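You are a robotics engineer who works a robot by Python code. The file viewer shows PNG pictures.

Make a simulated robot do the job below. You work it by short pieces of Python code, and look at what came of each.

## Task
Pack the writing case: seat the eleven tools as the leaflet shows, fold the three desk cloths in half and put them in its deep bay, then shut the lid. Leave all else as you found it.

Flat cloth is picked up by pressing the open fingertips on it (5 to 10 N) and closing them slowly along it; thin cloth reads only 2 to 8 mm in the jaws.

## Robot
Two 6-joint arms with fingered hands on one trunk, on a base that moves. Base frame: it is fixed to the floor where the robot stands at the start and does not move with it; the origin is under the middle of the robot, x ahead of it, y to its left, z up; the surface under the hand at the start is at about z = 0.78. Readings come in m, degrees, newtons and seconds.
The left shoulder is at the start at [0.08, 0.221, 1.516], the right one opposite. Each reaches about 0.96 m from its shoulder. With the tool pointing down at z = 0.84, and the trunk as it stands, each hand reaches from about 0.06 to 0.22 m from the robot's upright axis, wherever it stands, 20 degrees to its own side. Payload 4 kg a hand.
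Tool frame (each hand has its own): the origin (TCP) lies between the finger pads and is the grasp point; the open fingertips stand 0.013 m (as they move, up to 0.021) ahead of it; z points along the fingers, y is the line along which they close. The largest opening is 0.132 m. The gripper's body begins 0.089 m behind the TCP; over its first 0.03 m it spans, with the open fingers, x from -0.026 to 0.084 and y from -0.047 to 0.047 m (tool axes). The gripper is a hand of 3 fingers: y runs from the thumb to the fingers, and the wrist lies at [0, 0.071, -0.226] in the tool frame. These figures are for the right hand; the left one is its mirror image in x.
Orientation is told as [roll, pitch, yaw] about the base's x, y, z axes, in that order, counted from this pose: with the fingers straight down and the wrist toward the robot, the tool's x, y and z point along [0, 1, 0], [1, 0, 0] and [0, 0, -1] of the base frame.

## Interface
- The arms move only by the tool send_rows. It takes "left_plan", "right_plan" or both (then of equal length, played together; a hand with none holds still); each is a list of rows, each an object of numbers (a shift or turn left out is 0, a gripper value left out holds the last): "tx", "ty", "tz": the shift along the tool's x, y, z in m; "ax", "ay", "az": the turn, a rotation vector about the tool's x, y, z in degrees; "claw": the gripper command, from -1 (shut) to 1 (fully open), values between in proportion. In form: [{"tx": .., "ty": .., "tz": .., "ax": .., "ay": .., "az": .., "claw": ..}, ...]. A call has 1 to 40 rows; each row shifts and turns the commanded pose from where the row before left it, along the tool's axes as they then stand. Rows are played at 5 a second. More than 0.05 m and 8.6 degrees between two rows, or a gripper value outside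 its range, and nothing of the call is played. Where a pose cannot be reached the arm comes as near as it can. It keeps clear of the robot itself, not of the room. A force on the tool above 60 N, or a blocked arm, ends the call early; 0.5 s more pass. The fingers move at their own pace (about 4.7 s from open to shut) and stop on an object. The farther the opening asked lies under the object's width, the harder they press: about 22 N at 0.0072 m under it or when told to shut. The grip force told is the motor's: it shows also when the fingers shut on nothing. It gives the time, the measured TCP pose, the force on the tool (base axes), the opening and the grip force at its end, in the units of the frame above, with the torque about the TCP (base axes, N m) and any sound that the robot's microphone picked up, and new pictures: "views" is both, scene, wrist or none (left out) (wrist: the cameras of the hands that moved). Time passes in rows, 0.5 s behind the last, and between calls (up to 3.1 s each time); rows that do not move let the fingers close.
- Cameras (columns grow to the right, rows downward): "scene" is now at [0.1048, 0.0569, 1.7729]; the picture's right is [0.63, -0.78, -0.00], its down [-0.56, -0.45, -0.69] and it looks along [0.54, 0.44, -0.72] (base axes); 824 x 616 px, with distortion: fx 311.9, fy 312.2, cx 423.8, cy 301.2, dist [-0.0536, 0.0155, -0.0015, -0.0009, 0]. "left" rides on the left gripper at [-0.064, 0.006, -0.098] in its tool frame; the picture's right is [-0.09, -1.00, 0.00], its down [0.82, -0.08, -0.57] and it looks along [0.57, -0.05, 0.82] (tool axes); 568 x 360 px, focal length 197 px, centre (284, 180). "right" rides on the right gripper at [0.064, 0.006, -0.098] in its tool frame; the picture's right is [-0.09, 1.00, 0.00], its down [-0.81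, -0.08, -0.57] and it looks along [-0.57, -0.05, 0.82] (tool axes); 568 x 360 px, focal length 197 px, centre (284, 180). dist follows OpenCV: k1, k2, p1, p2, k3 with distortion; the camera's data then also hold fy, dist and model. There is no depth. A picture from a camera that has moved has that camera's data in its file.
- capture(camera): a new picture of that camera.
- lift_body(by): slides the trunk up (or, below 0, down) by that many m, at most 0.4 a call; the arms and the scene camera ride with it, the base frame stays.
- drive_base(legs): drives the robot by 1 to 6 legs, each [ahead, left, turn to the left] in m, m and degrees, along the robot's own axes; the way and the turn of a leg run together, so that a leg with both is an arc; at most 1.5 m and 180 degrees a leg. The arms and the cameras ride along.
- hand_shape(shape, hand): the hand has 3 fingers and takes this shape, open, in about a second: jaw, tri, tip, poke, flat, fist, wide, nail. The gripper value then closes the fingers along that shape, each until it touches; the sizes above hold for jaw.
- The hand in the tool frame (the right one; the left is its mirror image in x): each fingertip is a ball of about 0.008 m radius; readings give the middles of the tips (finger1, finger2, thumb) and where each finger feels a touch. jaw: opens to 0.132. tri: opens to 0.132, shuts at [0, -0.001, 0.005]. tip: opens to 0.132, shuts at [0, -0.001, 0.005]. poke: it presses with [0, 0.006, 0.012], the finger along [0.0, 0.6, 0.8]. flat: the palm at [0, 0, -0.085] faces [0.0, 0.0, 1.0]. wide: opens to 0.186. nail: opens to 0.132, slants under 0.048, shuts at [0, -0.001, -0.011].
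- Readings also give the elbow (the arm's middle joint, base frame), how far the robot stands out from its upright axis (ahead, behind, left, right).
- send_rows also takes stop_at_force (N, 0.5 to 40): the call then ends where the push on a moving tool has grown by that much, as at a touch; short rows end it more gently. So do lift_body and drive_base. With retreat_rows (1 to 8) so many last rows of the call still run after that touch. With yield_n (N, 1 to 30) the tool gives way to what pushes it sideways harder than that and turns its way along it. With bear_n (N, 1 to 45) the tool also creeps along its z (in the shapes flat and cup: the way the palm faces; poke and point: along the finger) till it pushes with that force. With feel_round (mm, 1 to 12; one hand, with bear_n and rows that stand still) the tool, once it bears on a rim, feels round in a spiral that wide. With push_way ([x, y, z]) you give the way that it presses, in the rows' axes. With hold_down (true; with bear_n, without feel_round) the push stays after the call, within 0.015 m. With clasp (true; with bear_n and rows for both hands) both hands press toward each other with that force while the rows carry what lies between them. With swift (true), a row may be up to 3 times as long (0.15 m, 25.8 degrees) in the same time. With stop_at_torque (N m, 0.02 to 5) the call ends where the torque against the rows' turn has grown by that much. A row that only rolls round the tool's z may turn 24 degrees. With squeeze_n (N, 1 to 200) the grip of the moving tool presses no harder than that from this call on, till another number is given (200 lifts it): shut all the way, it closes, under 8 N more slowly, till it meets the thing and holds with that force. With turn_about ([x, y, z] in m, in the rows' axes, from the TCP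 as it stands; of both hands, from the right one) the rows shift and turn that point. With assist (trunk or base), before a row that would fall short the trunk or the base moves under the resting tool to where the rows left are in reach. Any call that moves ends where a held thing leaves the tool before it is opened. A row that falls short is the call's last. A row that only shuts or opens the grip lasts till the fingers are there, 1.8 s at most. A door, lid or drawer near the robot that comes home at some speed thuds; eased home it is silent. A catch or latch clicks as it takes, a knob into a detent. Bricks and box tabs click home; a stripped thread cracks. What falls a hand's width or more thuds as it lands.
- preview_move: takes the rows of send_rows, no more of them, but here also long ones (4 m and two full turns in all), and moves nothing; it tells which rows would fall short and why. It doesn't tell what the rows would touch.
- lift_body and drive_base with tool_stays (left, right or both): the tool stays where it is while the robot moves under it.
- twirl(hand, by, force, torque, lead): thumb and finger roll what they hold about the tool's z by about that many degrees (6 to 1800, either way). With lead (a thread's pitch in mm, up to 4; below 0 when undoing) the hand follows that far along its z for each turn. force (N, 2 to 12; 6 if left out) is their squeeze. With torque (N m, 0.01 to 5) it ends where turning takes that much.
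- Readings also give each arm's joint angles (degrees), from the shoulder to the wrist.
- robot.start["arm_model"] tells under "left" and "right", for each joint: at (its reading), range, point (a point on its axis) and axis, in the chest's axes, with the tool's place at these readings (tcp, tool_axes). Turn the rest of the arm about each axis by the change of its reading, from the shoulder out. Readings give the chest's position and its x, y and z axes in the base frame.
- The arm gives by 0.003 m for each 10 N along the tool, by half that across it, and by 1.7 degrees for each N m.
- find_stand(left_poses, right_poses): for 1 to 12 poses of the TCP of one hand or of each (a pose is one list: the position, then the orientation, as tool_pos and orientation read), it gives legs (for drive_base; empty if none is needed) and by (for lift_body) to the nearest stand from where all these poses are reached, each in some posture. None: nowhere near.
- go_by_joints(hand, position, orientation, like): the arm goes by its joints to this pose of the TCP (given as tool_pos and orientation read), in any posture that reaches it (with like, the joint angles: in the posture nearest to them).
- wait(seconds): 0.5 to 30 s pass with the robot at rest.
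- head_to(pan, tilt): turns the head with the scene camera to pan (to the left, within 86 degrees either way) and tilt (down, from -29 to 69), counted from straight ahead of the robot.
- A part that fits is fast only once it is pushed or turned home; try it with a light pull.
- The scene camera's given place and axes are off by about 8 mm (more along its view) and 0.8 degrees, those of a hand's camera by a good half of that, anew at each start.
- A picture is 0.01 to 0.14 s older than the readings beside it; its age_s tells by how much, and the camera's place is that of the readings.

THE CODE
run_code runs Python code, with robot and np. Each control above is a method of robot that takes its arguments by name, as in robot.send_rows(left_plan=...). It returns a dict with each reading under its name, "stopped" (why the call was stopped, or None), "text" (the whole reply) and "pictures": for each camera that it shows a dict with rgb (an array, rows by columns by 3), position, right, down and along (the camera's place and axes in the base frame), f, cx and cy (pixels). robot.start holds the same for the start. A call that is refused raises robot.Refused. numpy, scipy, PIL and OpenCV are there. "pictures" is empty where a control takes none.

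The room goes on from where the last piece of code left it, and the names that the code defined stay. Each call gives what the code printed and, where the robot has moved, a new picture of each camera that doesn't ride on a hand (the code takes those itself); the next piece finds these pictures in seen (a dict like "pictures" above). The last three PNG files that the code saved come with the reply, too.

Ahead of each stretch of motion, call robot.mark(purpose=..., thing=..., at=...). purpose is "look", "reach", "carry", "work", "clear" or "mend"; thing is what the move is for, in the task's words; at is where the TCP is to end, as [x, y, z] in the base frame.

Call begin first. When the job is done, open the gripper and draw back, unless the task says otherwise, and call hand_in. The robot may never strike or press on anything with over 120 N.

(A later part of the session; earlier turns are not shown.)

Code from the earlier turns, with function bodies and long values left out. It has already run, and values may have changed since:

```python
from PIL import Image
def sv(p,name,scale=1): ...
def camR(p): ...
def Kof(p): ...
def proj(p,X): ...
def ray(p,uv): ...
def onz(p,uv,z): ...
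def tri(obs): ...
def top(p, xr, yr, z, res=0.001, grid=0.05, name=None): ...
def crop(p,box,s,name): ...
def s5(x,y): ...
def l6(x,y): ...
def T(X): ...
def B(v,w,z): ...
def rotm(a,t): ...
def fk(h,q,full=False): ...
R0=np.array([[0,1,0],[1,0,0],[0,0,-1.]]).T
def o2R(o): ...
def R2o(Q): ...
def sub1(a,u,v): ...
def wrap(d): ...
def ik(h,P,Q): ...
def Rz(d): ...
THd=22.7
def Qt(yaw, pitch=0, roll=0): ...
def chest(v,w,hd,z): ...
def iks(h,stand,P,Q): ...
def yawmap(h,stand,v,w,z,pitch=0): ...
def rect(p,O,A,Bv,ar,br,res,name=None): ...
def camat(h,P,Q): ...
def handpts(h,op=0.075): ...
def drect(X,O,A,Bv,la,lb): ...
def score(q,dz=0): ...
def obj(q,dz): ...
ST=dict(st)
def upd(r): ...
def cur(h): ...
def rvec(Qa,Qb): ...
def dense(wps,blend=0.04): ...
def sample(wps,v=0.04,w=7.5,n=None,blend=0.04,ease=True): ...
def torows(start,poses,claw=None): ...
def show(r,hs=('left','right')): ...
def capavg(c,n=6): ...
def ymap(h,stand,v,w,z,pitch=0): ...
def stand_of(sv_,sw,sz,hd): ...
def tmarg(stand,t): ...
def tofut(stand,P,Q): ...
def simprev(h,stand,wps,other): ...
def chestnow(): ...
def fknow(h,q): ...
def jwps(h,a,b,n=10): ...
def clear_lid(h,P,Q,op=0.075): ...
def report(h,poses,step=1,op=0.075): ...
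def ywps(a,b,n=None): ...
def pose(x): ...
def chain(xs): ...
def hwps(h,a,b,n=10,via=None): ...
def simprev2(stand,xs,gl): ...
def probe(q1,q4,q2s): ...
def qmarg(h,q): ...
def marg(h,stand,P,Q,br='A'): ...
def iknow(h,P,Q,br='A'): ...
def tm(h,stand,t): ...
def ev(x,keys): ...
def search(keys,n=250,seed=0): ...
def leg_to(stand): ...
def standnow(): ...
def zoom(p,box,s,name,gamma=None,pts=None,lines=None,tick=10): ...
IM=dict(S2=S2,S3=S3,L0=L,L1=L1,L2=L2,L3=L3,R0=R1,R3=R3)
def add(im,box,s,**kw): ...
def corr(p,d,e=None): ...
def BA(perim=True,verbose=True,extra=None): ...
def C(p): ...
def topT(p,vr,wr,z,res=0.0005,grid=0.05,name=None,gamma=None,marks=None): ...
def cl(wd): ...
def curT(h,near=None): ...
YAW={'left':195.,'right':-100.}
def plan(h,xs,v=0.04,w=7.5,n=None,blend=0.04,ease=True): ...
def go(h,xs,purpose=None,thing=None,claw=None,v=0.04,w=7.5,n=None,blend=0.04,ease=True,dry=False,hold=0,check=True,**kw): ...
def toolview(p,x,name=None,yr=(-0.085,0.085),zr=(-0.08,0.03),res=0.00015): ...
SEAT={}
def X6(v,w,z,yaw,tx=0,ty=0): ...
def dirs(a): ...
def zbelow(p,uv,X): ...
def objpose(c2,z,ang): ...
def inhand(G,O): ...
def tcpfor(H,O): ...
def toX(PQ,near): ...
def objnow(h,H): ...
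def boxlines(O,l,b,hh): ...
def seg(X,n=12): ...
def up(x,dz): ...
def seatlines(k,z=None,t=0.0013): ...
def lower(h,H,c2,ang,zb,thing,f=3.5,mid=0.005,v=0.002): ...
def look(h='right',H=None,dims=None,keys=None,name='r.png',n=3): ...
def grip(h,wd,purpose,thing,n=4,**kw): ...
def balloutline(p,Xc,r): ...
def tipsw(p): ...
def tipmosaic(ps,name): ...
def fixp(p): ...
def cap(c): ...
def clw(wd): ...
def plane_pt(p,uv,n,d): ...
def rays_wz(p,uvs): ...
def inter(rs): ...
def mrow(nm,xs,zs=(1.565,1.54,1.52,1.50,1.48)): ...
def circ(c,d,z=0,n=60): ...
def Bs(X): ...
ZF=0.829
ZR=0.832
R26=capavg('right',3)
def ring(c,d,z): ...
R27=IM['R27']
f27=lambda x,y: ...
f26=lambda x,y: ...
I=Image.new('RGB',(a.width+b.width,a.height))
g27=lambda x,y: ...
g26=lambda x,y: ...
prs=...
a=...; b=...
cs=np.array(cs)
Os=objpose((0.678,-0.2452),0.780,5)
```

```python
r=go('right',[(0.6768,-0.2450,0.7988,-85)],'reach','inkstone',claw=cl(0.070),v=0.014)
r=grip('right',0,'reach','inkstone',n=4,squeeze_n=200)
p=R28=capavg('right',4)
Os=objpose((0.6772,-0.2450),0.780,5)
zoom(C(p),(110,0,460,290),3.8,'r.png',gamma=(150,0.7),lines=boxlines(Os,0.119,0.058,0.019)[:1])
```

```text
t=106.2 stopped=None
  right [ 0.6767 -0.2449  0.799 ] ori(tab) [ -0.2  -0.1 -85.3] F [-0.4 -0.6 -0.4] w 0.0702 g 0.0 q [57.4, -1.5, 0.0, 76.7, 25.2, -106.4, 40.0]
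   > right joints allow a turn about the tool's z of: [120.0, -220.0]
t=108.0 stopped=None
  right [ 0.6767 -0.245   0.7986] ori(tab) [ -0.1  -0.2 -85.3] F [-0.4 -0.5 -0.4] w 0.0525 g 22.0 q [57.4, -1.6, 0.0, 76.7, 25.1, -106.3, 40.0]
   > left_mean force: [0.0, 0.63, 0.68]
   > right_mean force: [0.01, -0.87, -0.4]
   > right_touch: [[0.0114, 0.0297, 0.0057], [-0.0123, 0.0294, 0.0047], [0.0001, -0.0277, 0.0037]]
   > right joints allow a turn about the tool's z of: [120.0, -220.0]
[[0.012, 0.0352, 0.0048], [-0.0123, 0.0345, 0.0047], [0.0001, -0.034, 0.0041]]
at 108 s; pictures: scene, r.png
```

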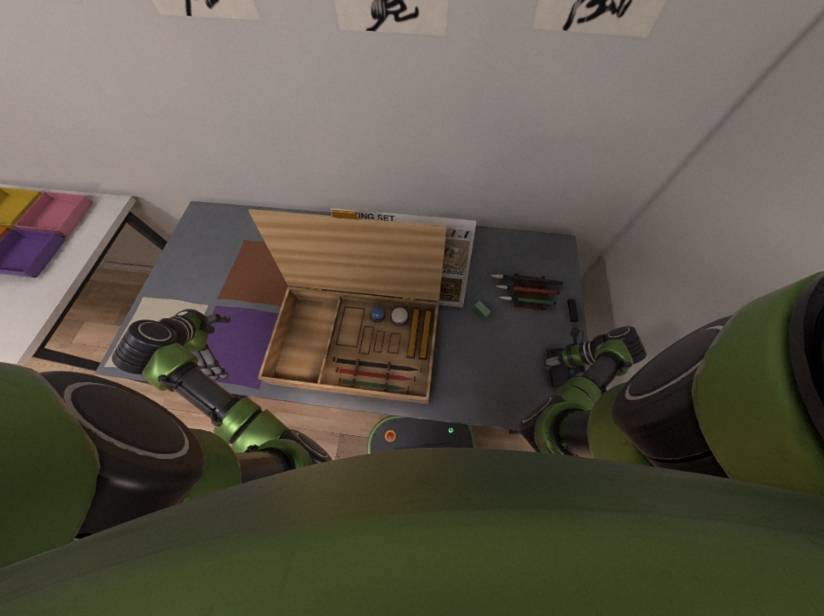

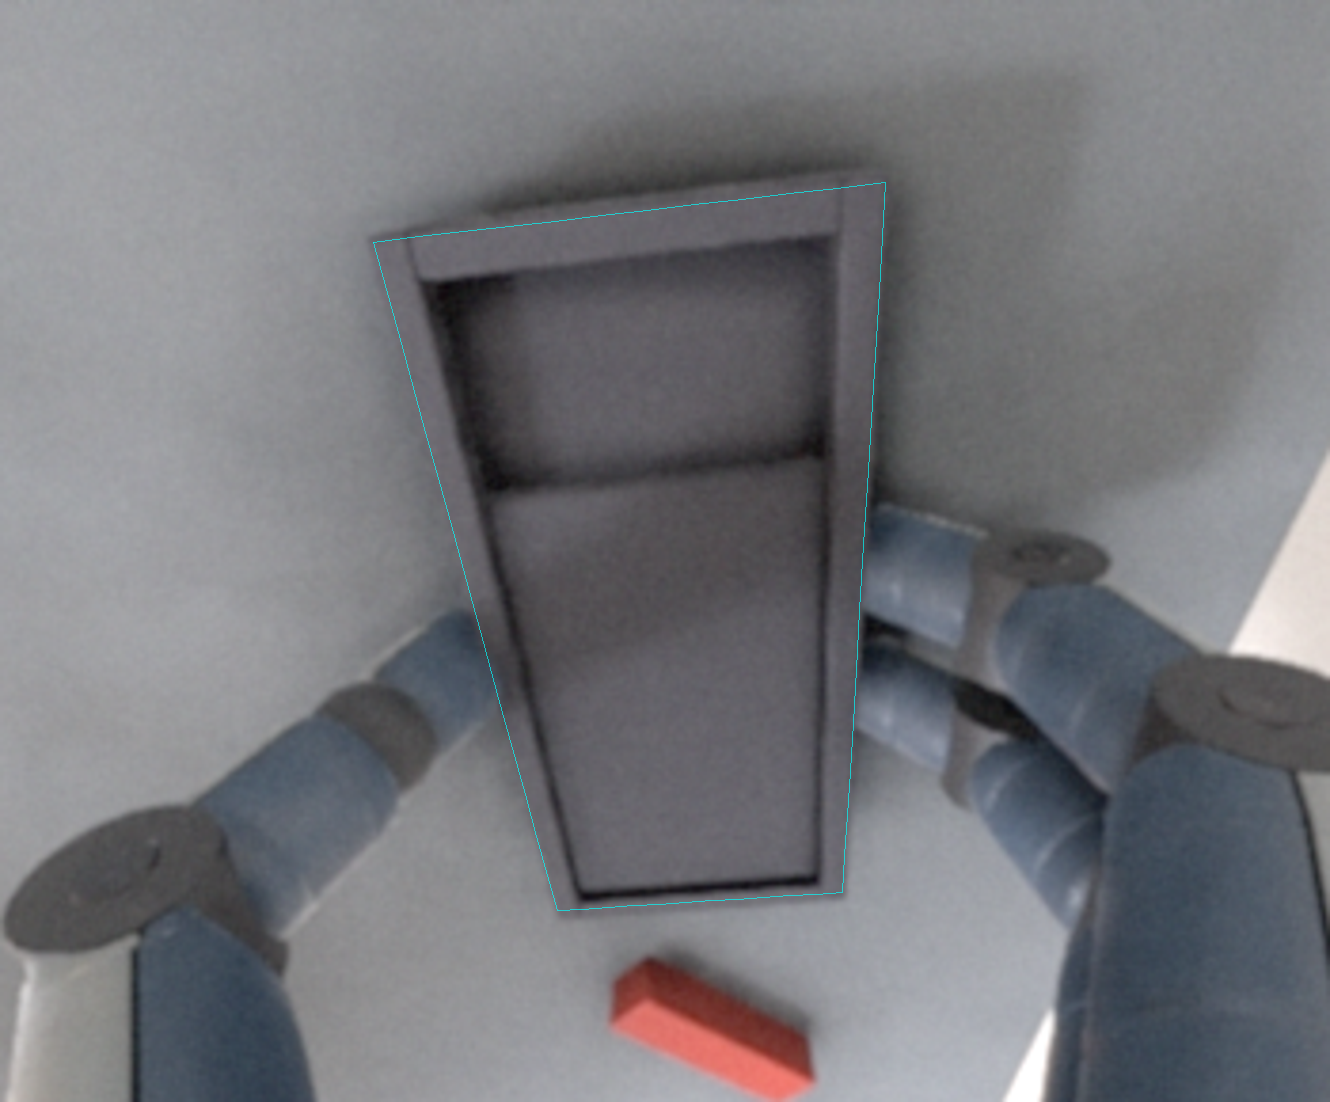

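```python
Hs=inhand(cur('right'),objpose((0.6777,-0.2452),0.7803,5.0));print(Hs[0])
st=SEAT['st']
def stp(v,w,z,tilt,ang=0): return (B(v,w,z),Rz(THd+ang)@rotm([1,0,0],np.radians(tilt)))
xs=toX(tcpfor(Hs,stp(st['v'],st['w']-0.0005,ZF+0.0025+0.013,4.5)),-90);print(xs)
path=[(0.6775,-0.243,0.825,-85),(0.69,-0.15,0.865,-87,-5),(0.71,0.05,0.902,-90,-4),(0.722,0.33,0.904,-90,0,2),(xs[0],xs[1]-0.004,0.89,xs[3],xs[4],xs[5]),xs]
ps=go('right',path,dry=True,v=0.035)
```

```text
[0.00104706 0.00021205 0.01829905]
[  0.72391134   0.41019457   0.86276565 -90.29240004   0.10133112   4.30051963]
0 [ 0.677 -0.243  0.814] [ -0.  -0. -85.] m6 [  56.   -3.   81.   26. -109.   42.] [ 0.317  0.8   -0.374]
2 [ 0.684 -0.193  0.847] [  3.  -0. -86.] m7 [  50.  -10.   94.   31. -108.   50.] [ 0.277  0.832 -0.324]
4 [ 0.692 -0.128  0.869] [  5.  -0. -87.] m6 [  40.  -16.  103.   36. -103.   61.] [ 0.23   0.854 -0.259]
6 [ 0.699 -0.06   0.882] [  5.  -0. -88.] m3 [ 25. -19. 107.  39. -95.  74.] [ 0.192  0.867 -0.191]
8 [0.706 0.007 0.894] [  4.  -0. -89.] m2 [ 10. -20. 109.  40. -86.  88.] [ 0.155  0.879 -0.124]
10 [0.711 0.076 0.902] [  4.   0. -90.] m37 [ -5. -17. 109.  38. -78. 102.] [ 0.102  0.887 -0.056]
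12 [0.714 0.145 0.903] [  3.   1. -90.] m42 [-17. -12. 105.  36. -72. 112.] [0.069 0.888 0.011]
14 [0.717 0.214 0.903] [  2.   1. -90.] m47 [-26.  -6.  99.  33. -68. 121.] [0.063 0.888 0.078]
16 [0.72  0.283 0.904] [  1.   2. -90.] m44 [-33.   2.  91.  31. -64. 128.] [0.058 0.889 0.145]
18 [0.722 0.352 0.9  ] [ -0.   3. -90.] m40 [-38.  10.  80.  30. -59. 132.] [0.053 0.884 0.21 ]
20 [0.724 0.408 0.878] [ -0.   4. -90.] m33 [-42.  18.  65.  32. -50. 130.] [0.047 0.861 0.26 ]
21 [0.724 0.41  0.863] [ -0.   4. -90.] m30 [-42.  19.  61.  34. -47. 128.] [0.044 0.846 0.262]
22 every row is in reach
right fingertips at the last pose, as now bent (base frame): [[0.533, 0.63, 0.86], [0.511, 0.621, 0.86], [0.495, 0.689, 0.867]]
at 108 s; pictures: scene
```

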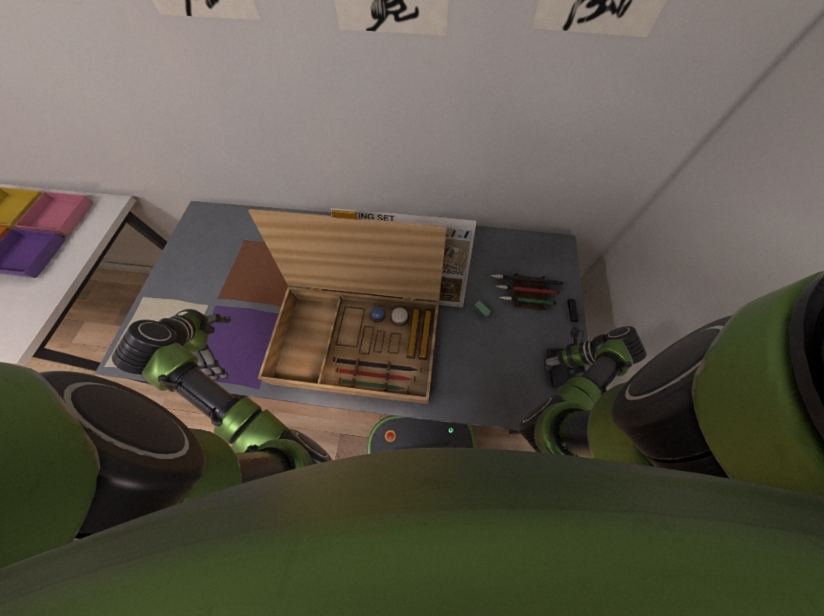

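```python
r=go('right',path,'carry','inkstone',v=0.033)
p=R29=capavg('right',4)
O=objnow('right',Hs);print(T(O[0]))
zoom(C(p),(110,0,460,290),3.8,'r.png',gamma=(190,0.75),lines=boxlines(O,0.120,0.058,0.0195)[:1]+sum([seatlines(k) for k in ('st','bk','rd','gn')],[]))
zoom(C(p),(110,0,460,290),3.8,'r2.png',gamma=(190,0.75))
```

```text
t=113.8 stopped=None
  right [0.7224 0.4092 0.8679] ori(tab) [ -0.2   4.6 -89.9] F [-0.2 -0.7 -3.2] w 0.0528 g 21.7 q [-41.9, 16.9, 0.0, 64.5, 34.1, -48.2, 128.1]
   > right_touch: [[0.0106, 0.0304, 0.0051], [-0.0118, 0.0302, 0.0058], [0.0001, -0.027, 0.0041]]
   > right joints allow a turn about the tool's z of: [20.0, -90.0]
[0.7234 0.4105 0.8496]
at 114 s; pictures: scene, r.png, r2.png
```

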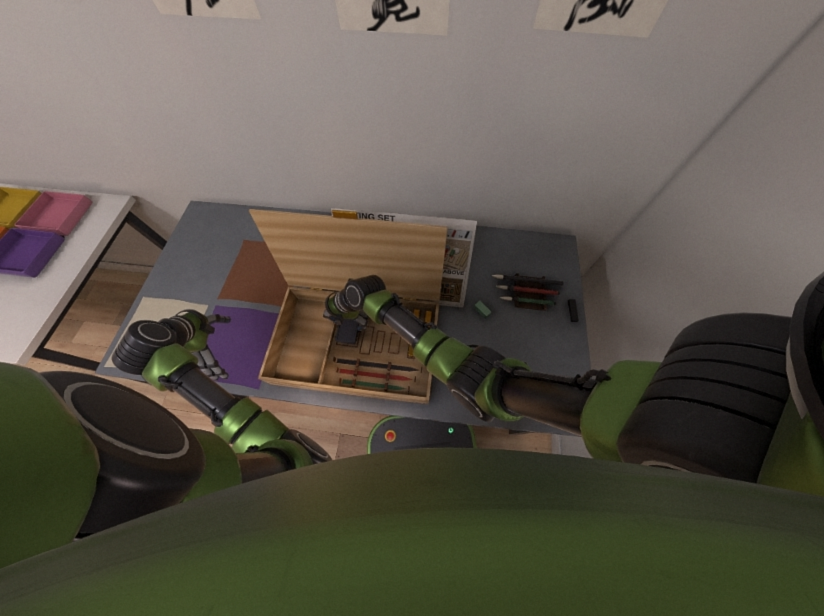

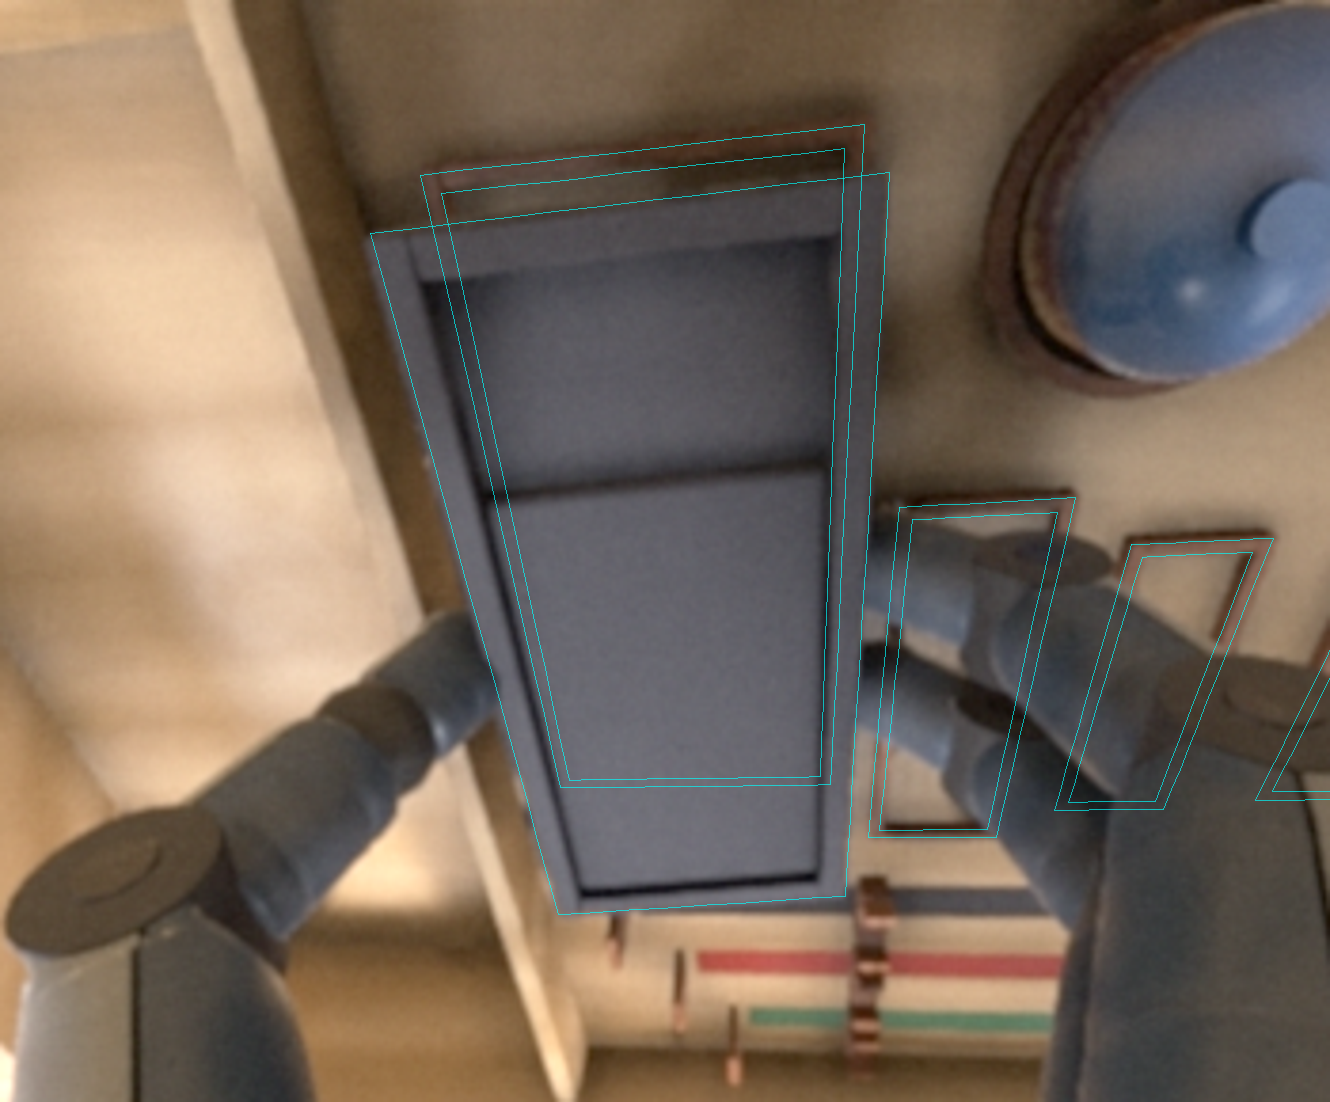

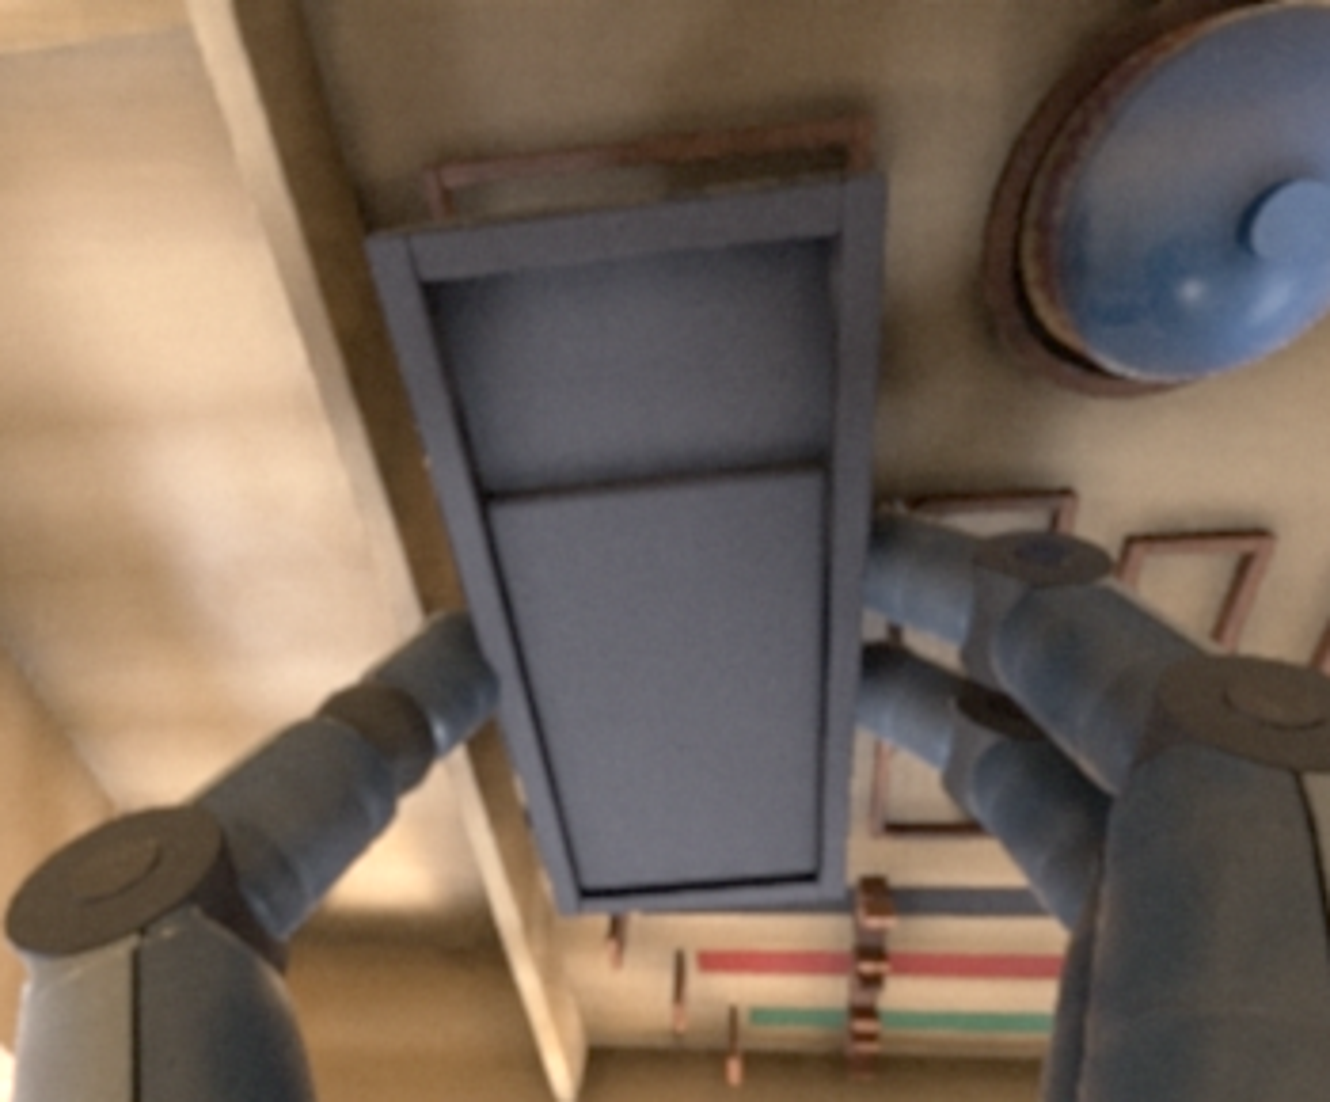

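```python
c_=robot.capture(camera='right');print(c_['text'][:600]);print(ST['text'])
mk=[np.array([T(x)[:2] for x in ln]) for k in ('bl','wh','st','bk','rd','gn') for ln in seatlines(k)]
I=topT(C(p),(0.63,0.81),(0.24,0.48),ZR,res=0.00018,grid=0.01,name='t.png',gamma=(200,0.8),marks=mk)
```

```text
taken
clock: 113.8
left_tool_pos: [0.2701, 0.8487, 0.9886]
left_orientation: [0.0, 0.0, -142.4]
left_wrist_force: [0.2, 0.9, 0.6]
left_wrist_torque: [-0.15, 0.06, -0.03]
left_gripper_width: 0.1319
left_grasp_force: 0.1
left_shape: jaw
left_fingertips: [[-0.0117, 0.0746, 0.0049], [0.0118, 0.0742, 0.0049], [0.0003, -0.0748, 0.0036]]
left_joint angles: [49.9, -6.7, 0.0, 114.3, 28.5, -79.0, 135.0]
left_elbow: [0.18, 0.467, 1.148]
right_tool_pos: [0.5085, 0.6563, 0.8679]
right_orientation: [-0.2, 4.6, -67.2]
right_wrist_force: [0.1, -0.7, -3.2]
right_wrist_torque: [0.13, 0.0, 0.01]
right_gripper_width: 0.0528
right_grasp_force: 21.7
right_shape: jaw
right_fingertips: [[0.012, 0.0352, 0.0048], [-0.0123, 0.0345, 0.0047], [0.0001, -0.034, 0.0041]]
right_touch: [[0.0106, 0.0304, 0.0051], [-0.0118, 0.0302, 0.0058], [0.0001, -0.027, 0.0041]]
right_joint angles: [-41.9, 16.9, 0.0, 64.5, 34.1, -48.2, 128.1]
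right_elbow: [0.464, 0.25, 1.177]
right joints allow a turn about the tool's z of: [20.0, -90.0]
trunk travel left (down, up): [-0.778, 0.062]
robot x, y, heading: [0.2407, 0.2465, 34.2]
stands out: [0.54, 0.29, 0.57, 0.32]
chest position: [0.2403, 0.2489, 1.5251]
chest axes: [[0.8251, 0.5649, -0.0019], [-0.5649, 0.8251, -0.0013], [0.0008, 0.0021, 1.0]]
head pan, tilt: [-4.9, 64.0]
at 114 s; pictures: t.png
```

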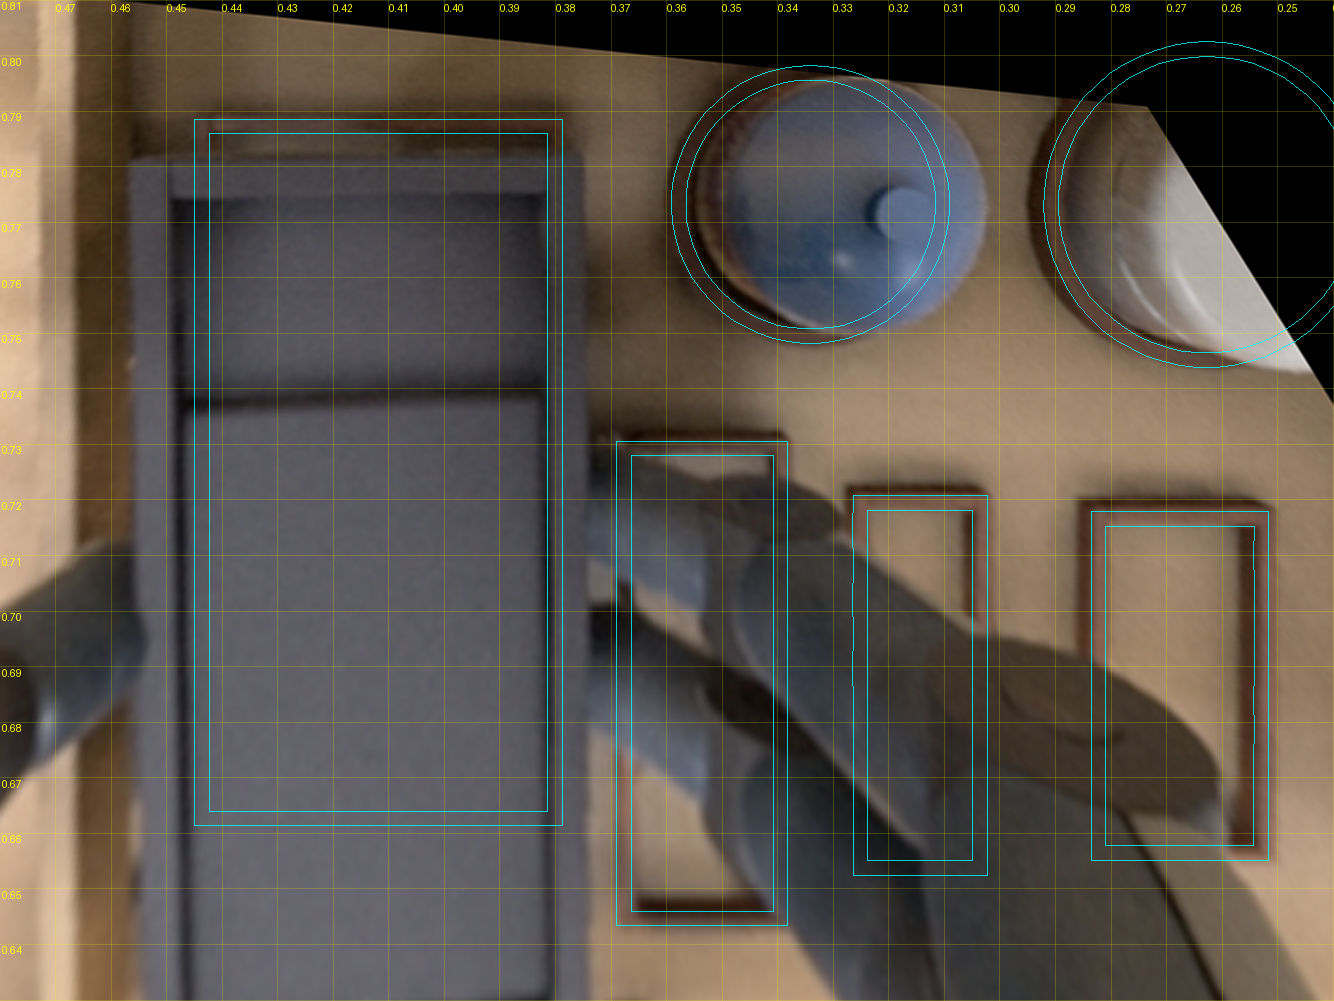

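```python
p2=capavg('right',2)
P,Q=cur('right');print(T(P+Q@np.array([0.064,0.006,-0.098])),T(p['position']),T(p2['position']))
print(c_.keys())
```

```text
[0.7867 0.3955 0.9649] [0.7867 0.3955 0.9654] [0.7867 0.3955 0.9654]
dict_keys(['stopped', 'text', 'taken', 'pictures'])
at 114 s; pictures: none, as the robot has not moved
```

```python
def lowerO(h,H,Oa,Ob,thing,f=3.5,v=0.002):
    near=YAW[h];xa=toX(tcpfor(H,Oa),near);xb=toX(tcpfor(H,Ob),near)
    ps=sample([cur(h),pose(xa)],v=0.004,w=1,ease=False)+sample([pose(xa),pose(xb)],v=v,ease=False)
    robot.mark(purpose='carry',thing=thing,at=[float(x) for x in ps[-1][0]])
    r=upd(robot.send_rows(**{h+'_plan':torows(cur(h),ps)},stop_at_force=f));show(r,(h,))
    O=objnow(h,H);print(len(ps),'rows; object',T(O[0]),R2o(Rz(-THd)@O[1]@R0).round(2));return r
r=lowerO('right',Hs,stp(0.7256,0.4112,0.8385,4.5),stp(0.7256,0.4112,0.8285,4.5),'inkstone')
p=R30=capavg('right',4)
zoom(C(p),(110,0,460,290),3.8,'r2.png',gamma=(190,0.75))
l=capavg('left',4)
zoom(C(l),(230,200,370,290),9,'l.png',gamma=(230,0.9))
```

```text
t=116.0 stopped=None
  right [0.7246 0.4107 0.8475] ori(tab) [  0.2   4.4 -90.4] F [-0.5 -0.8 -0.7] w 0.0528 g 22.2 q [-42.1, 18.4, 0.0, 58.6, 35.7, -44.3, 125.4]
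   > right_touch: [[0.0112, 0.0298, 0.0046], [-0.0117, 0.0307, 0.0048], [0.0012, -0.0279, 0.0044]]
   > right joints allow a turn about the tool's z of: [20.0, -70.0]
9 rows; object [0.7257 0.4119 0.8292] [ 4.6  -0.32 -0.12]
at 116 s; pictures: scene, r2.png, l.png
```

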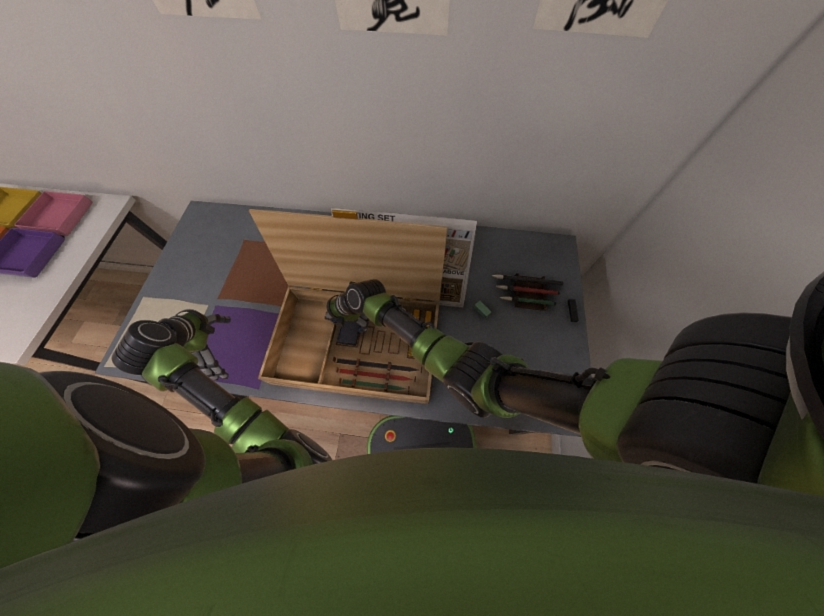

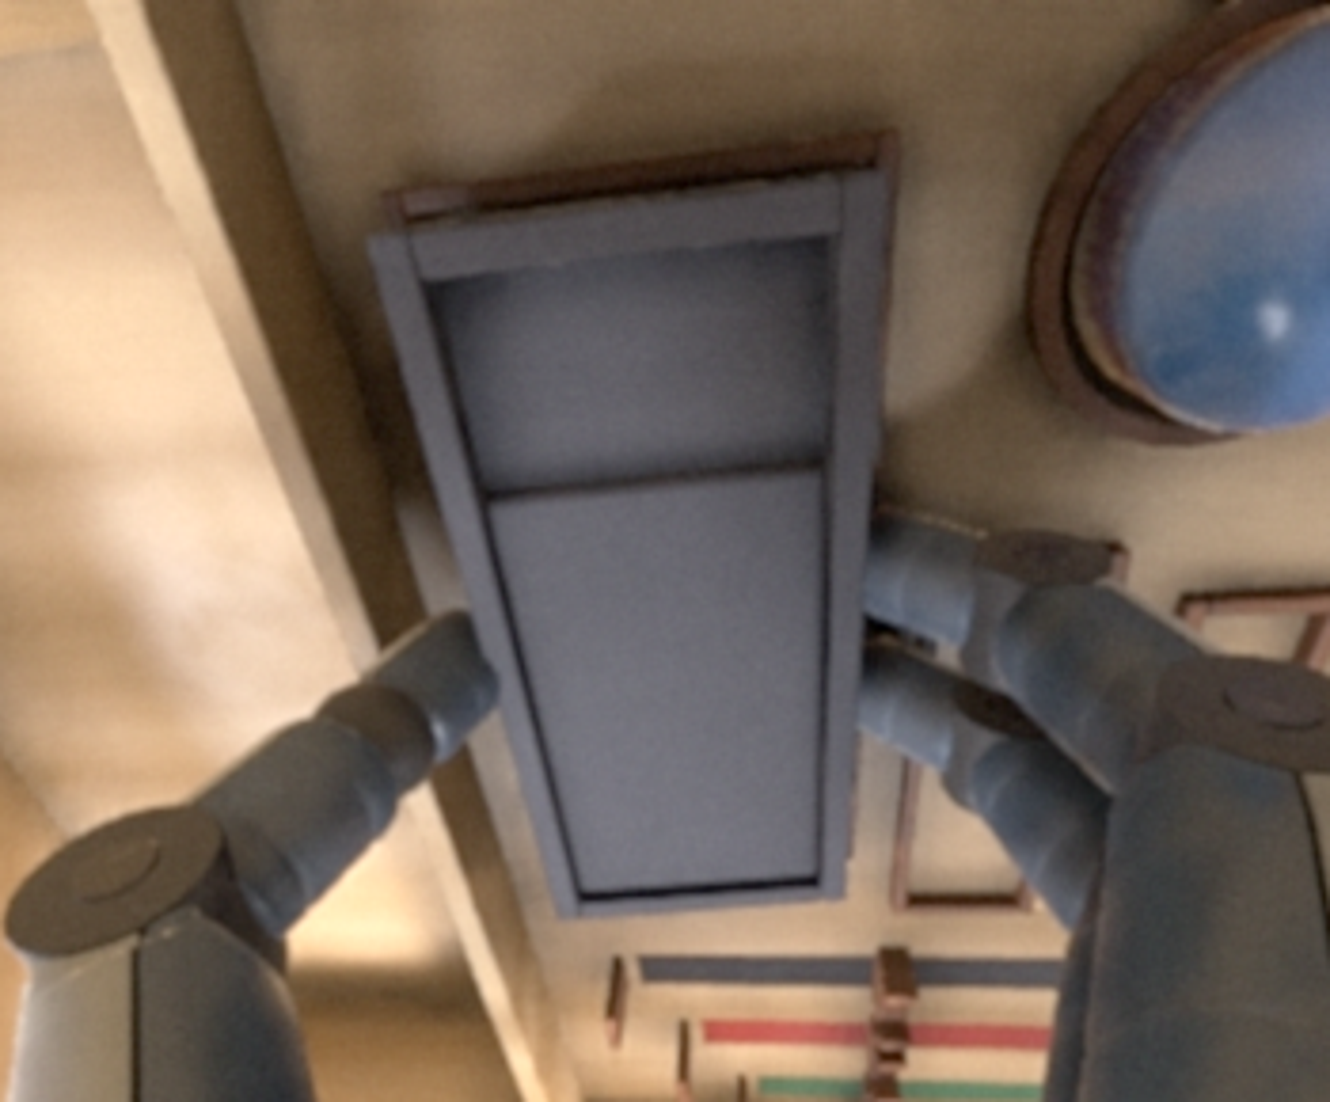

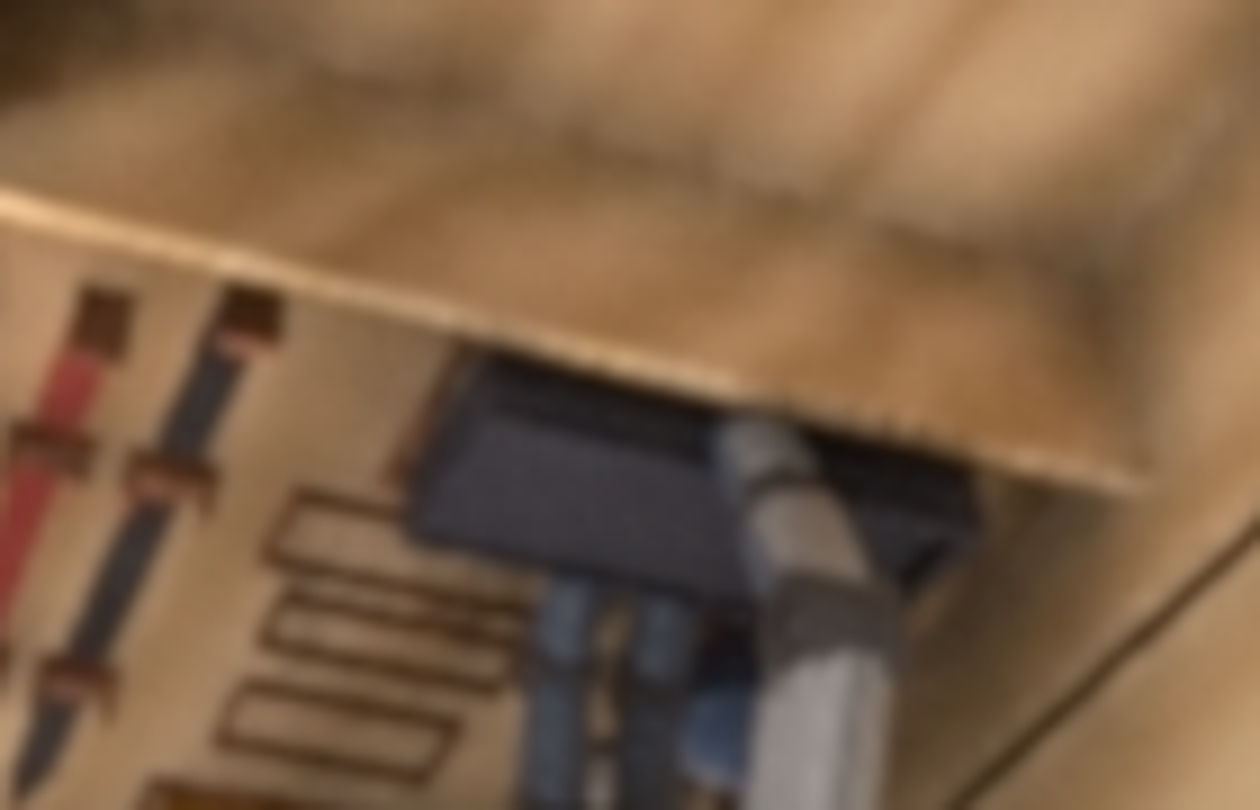

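```python
robot.mark(purpose='clear',thing='inkstone',at=[float(x) for x in cur('right')[0]])
r=upd(robot.send_rows(right_plan=[dict(claw=cl(0.061)),dict(claw=cl(0.061),ty=0.0007),dict(claw=cl(0.061),ty=0.0007)]));show(r,('right',));print(r['right_fingertips'])
p=R31=capavg('right',4)
Of=objpose((0.7256,0.4115),0.8275,0)
zoom(C(p),(110,0,460,290),3.8,'r2.png',gamma=(190,0.75),lines=boxlines(Of,0.120,0.058,0.0195)[:1])
l=capavg('left',4)
zoom(C(l),(230,200,370,290),9,'l.png',gamma=(230,0.9))
```

```text
t=117.2 stopped=None
  right [0.7245 0.4099 0.8467] ori(tab) [  0.2   4.4 -90.4] F [-0.4 -0.3  0. ] w 0.0597 g 0.0 q [-42.0, 18.3, 0.0, 58.7, 35.8, -44.3, 125.3]
   > right_touch: [-, -, [-0.0011, -0.039, 0.0028]]
   > right joints allow a turn about the tool's z of: [20.0, -70.0]
[[0.0118, 0.038, 0.0043], [-0.0119, 0.0383, 0.0051], [-0.0001, -0.0377, 0.0042]]
at 117 s; pictures: scene, r2.png, l.png
```

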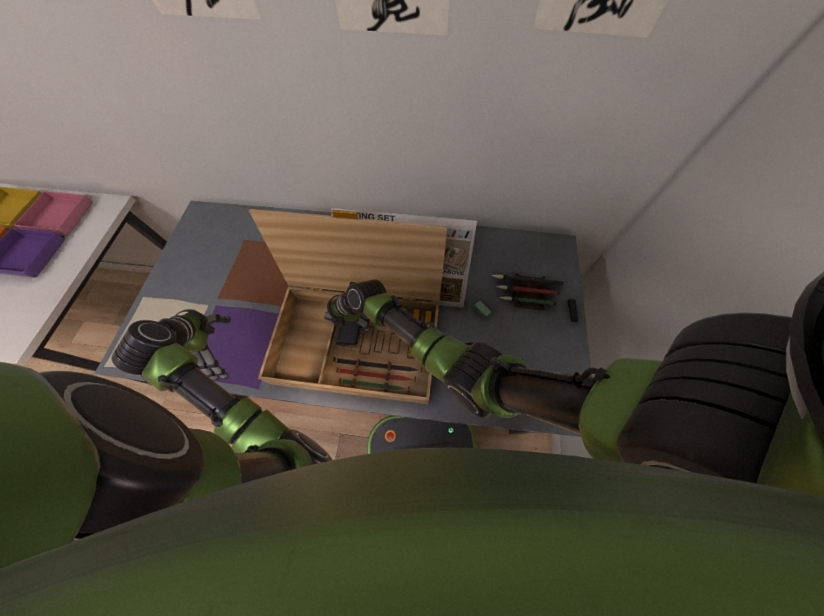

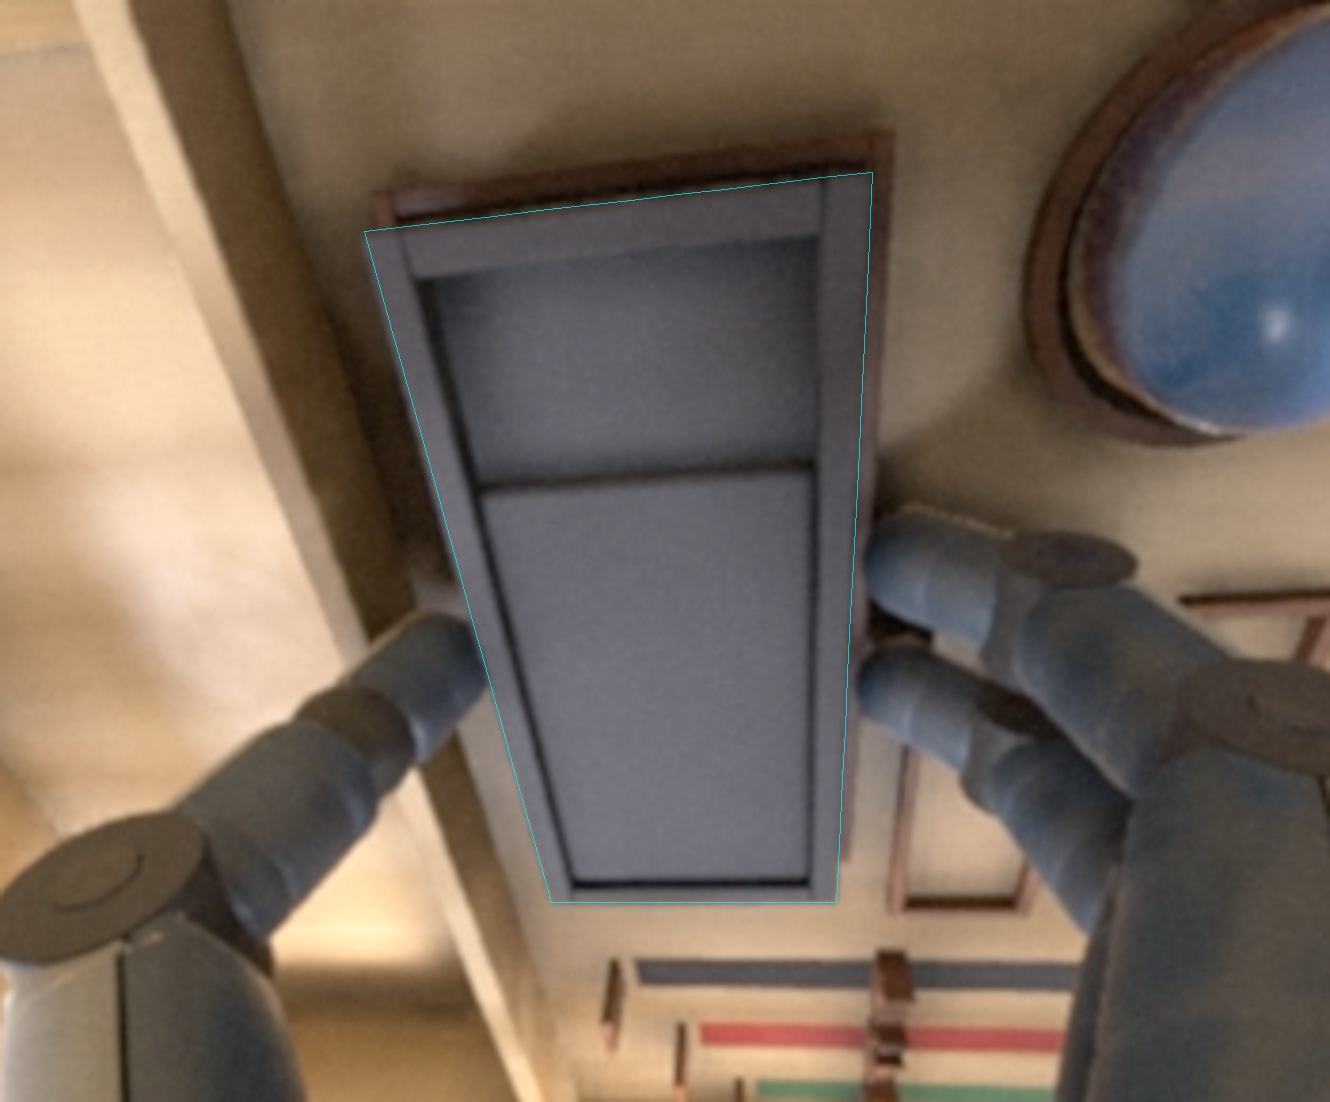

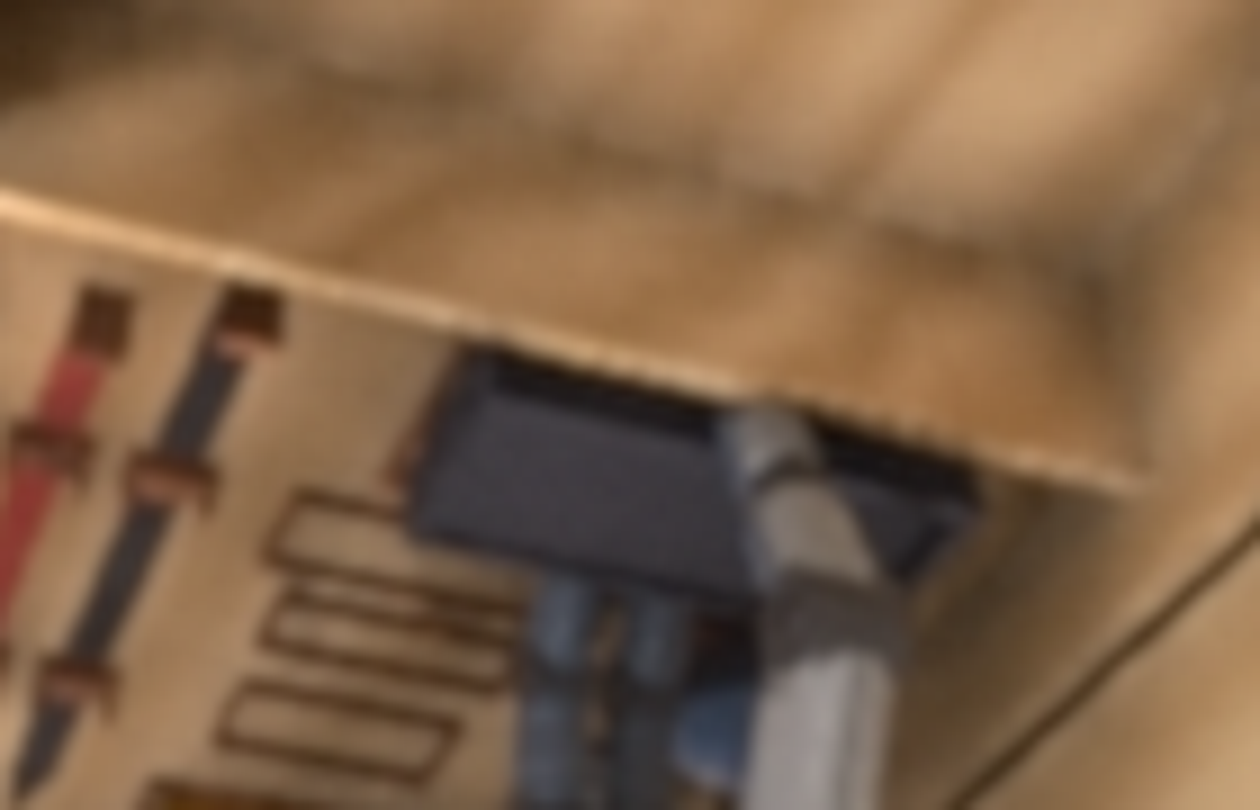

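```python
ZF=0.828
for z in (0.7925,0.794,0.7958):
    c=np.array([T(np.ravel(onz(C(R27),u,z))) for u in (g27(100,272),g27(198,185),g27(658,445),g27(550,530))]);print(z,c.mean(0),np.linalg.norm(c[0]-c[1]),np.linalg.norm(c[1]-c[2]),np.degrees(np.arctan2(*(c[0]+c[1]-c[2]-c[3])[[1,0]])))
    c=np.array([T(np.ravel(onz(C(R26),u,z))) for u in (g26(1447,155),g26(1550,303),g26(980,428),g26(845,292))]);print(z,c.mean(0),np.linalg.norm(c[0]-c[1]),np.linalg.norm(c[1]-c[2]),np.degrees(np.arctan2(*(c[0]+c[1]-c[2]-c[3])[[1,0]])))
for z in (0.796,0.81,0.825,0.84):
    print(z,[(tx,round(iknow('right',*pose(X6(0.551,-0.257,z,-41,tx,0)))[0],1)) for tx in (-12,-8,-4,0,4,8,12)])
print(X6(0.551,-0.257,0.8,-41,5,0))
```

```text
0.7925 [ 0.54915 -0.25625  0.7925 ] 0.015289538907370635 0.05997149322803294 48.1464258342393
0.7925 [ 0.5501   -0.261575  0.7925  ] 0.016200308639035186 0.06048049272286062 49.040451465065395
0.794 [ 0.551075 -0.2561    0.794   ] 0.015071164520367962 0.059341806511092964 48.211693384979526
0.794 [ 0.55065 -0.2598   0.794  ] 0.016058953888718943 0.059840621654524945 49.04720191512219
0.7958 [ 0.55345  -0.255975  0.7958  ] 0.0149305056846712 0.058701959081448006 48.181726891456705
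0.7958 [ 0.5513 -0.2576  0.7958] 0.015776247969653674 0.05905971554283001 49.03210116552589
0.796 [(-12, np.float64(3.9)), (-8, np.float64(6.2)), (-4, np.float64(5.1)), (0, np.float64(1.5)), (4, np.float64(-1.8)), (8, np.float64(-4.7)), (12, np.float64(-7.3))]
0.81 [(-12, np.float64(3.1)), (-8, np.float64(5.5)), (-4, np.float64(2.8)), (0, np.float64(-0.9)), (4, np.float64(-4.2)), (8, np.float64(-7.2)), (12, np.float64(-9.8))]
0.825 [(-12, np.float64(2.4)), (-8, np.float64(4.3)), (-4, np.float64(0.3)), (0, np.float64(-3.4)), (4, np.float64(-6.7)), (8, np.float64(-9.7)), (12, np.float64(-12.5))]
0.84 [(-12, np.float64(1.8)), (-8, np.float64(1.8)), (-4, np.float64(-2.1)), (0, np.float64(-5.8)), (4, np.float64(-9.2)), (8, np.float64(-12.3)), (12, np.float64(-15.0))]
[  0.551       -0.257        0.8        -40.89187007   3.77767268   3.27792109]
at 117 s; pictures: none, as the robot has not moved
```

```python
xh=X6(0.551,-0.257,0.822,-41.4,-6,0);print(xh)
path=[(0.7245,0.408,0.89,-90.4,0,4),(0.715,0.12,0.90,-86,-4),(0.685,-0.08,0.87,-72,-12),(0.62,-0.23,0.84,-52,-10,-6),xh]
ps=go('right',path,dry=True,v=0.045,w=8.2)
```

```text
[  0.551       -0.257        0.822      -41.24392782  -4.50786623  -3.96378411]
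0 [0.724 0.409 0.866] [  0.   4. -90.] m31 [-42.  18.  62.  33. -48. 129.] [0.044 0.85  0.262]
1 [0.724 0.389 0.891] [  0.   4. -90.] m38 [-41.  15.  72.  31. -54. 131.] [0.051 0.874 0.244]
2 [0.722 0.345 0.892] [  1.   3. -89.] m43 [-38.   9.  80.  31. -58. 129.] [0.054 0.876 0.202]
3 [0.721 0.301 0.894] [  1.   2. -89.] m46 [-34.   3.  87.  32. -61. 126.] [0.057 0.878 0.161]
4 [0.72  0.258 0.895] [  2.   2. -88.] m50 [-30.  -1.  93.  33. -64. 122.] [0.06  0.88  0.119]
5 [0.718 0.214 0.897] [  3.   1. -87.] m47 [-26.  -6.  98.  34. -68. 118.] [0.063 0.881 0.078]
6 [0.717 0.17  0.898] [  3.   0. -87.] m44 [-20. -10. 102.  35. -71. 112.] [0.066 0.883 0.036]
7 [0.715 0.126 0.899] [  4.  -0. -86.] m40 [-13. -13. 105.  37. -75. 106.] [ 0.073  0.885 -0.005]
8 [0.709 0.083 0.894] [  5.  -1. -83.] m36 [ -6. -17. 107.  38. -79.  96.] [ 0.096  0.88  -0.047]
9 [0.703 0.04  0.888] [  7.  -1. -80.] m2 [  2. -20. 109.  39. -84.  85.] [ 0.128  0.873 -0.089]
10 [ 0.696 -0.003  0.882] [  9.  -2. -78.] m1 [ 12. -21. 109.  38. -89.  73.] [ 0.163  0.866 -0.132]
11 [ 0.69  -0.046  0.875] [ 10.  -3. -75.] m-0 [ 23. -22. 108.  37. -95.  60.] [ 0.195  0.859 -0.174]
12 [ 0.681 -0.089  0.868] [ 11.  -4. -71.] m0 [  33.  -22.  107.   33. -101.   48.] [ 0.221  0.852 -0.214]
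13 [ 0.664 -0.128  0.86 ] [  9.  -6. -66.] m1 [  41.  -21.  105.   27. -107.   36.] [ 0.256  0.842 -0.246]
14 [ 0.647 -0.168  0.852] [  8.  -8. -61.] m3 [  48.  -19.  103.   19. -110.   24.] [ 0.291  0.833 -0.276]
15 [ 0.63  -0.208  0.844] [  6. -10. -56.] m3 [  55.  -18.  101.   11. -112.   12.] [ 0.319  0.824 -0.306]
16 [ 0.601 -0.238  0.835] [  3. -10. -50.] m3 [  61.  -16.   98.    3. -112.   -1.] [ 0.347  0.815 -0.33 ]
17 [ 0.569 -0.25   0.827] [  1.  -7. -44.] m2 [  66.  -16.   97.   -5. -113.  -11.] [ 0.368  0.808 -0.342]
18 [ 0.551 -0.257  0.822] [ -0.  -6. -41.] m3 [  68.  -16.   95.   -9. -112.  -16.] [ 0.381  0.804 -0.348]
19 every row is in reach
right fingertips at the last pose, as now bent (base frame): [[0.646, -0.026, 0.821], [0.638, -0.049, 0.821], [0.571, -0.013, 0.814]]
at 117 s; pictures: scene
```

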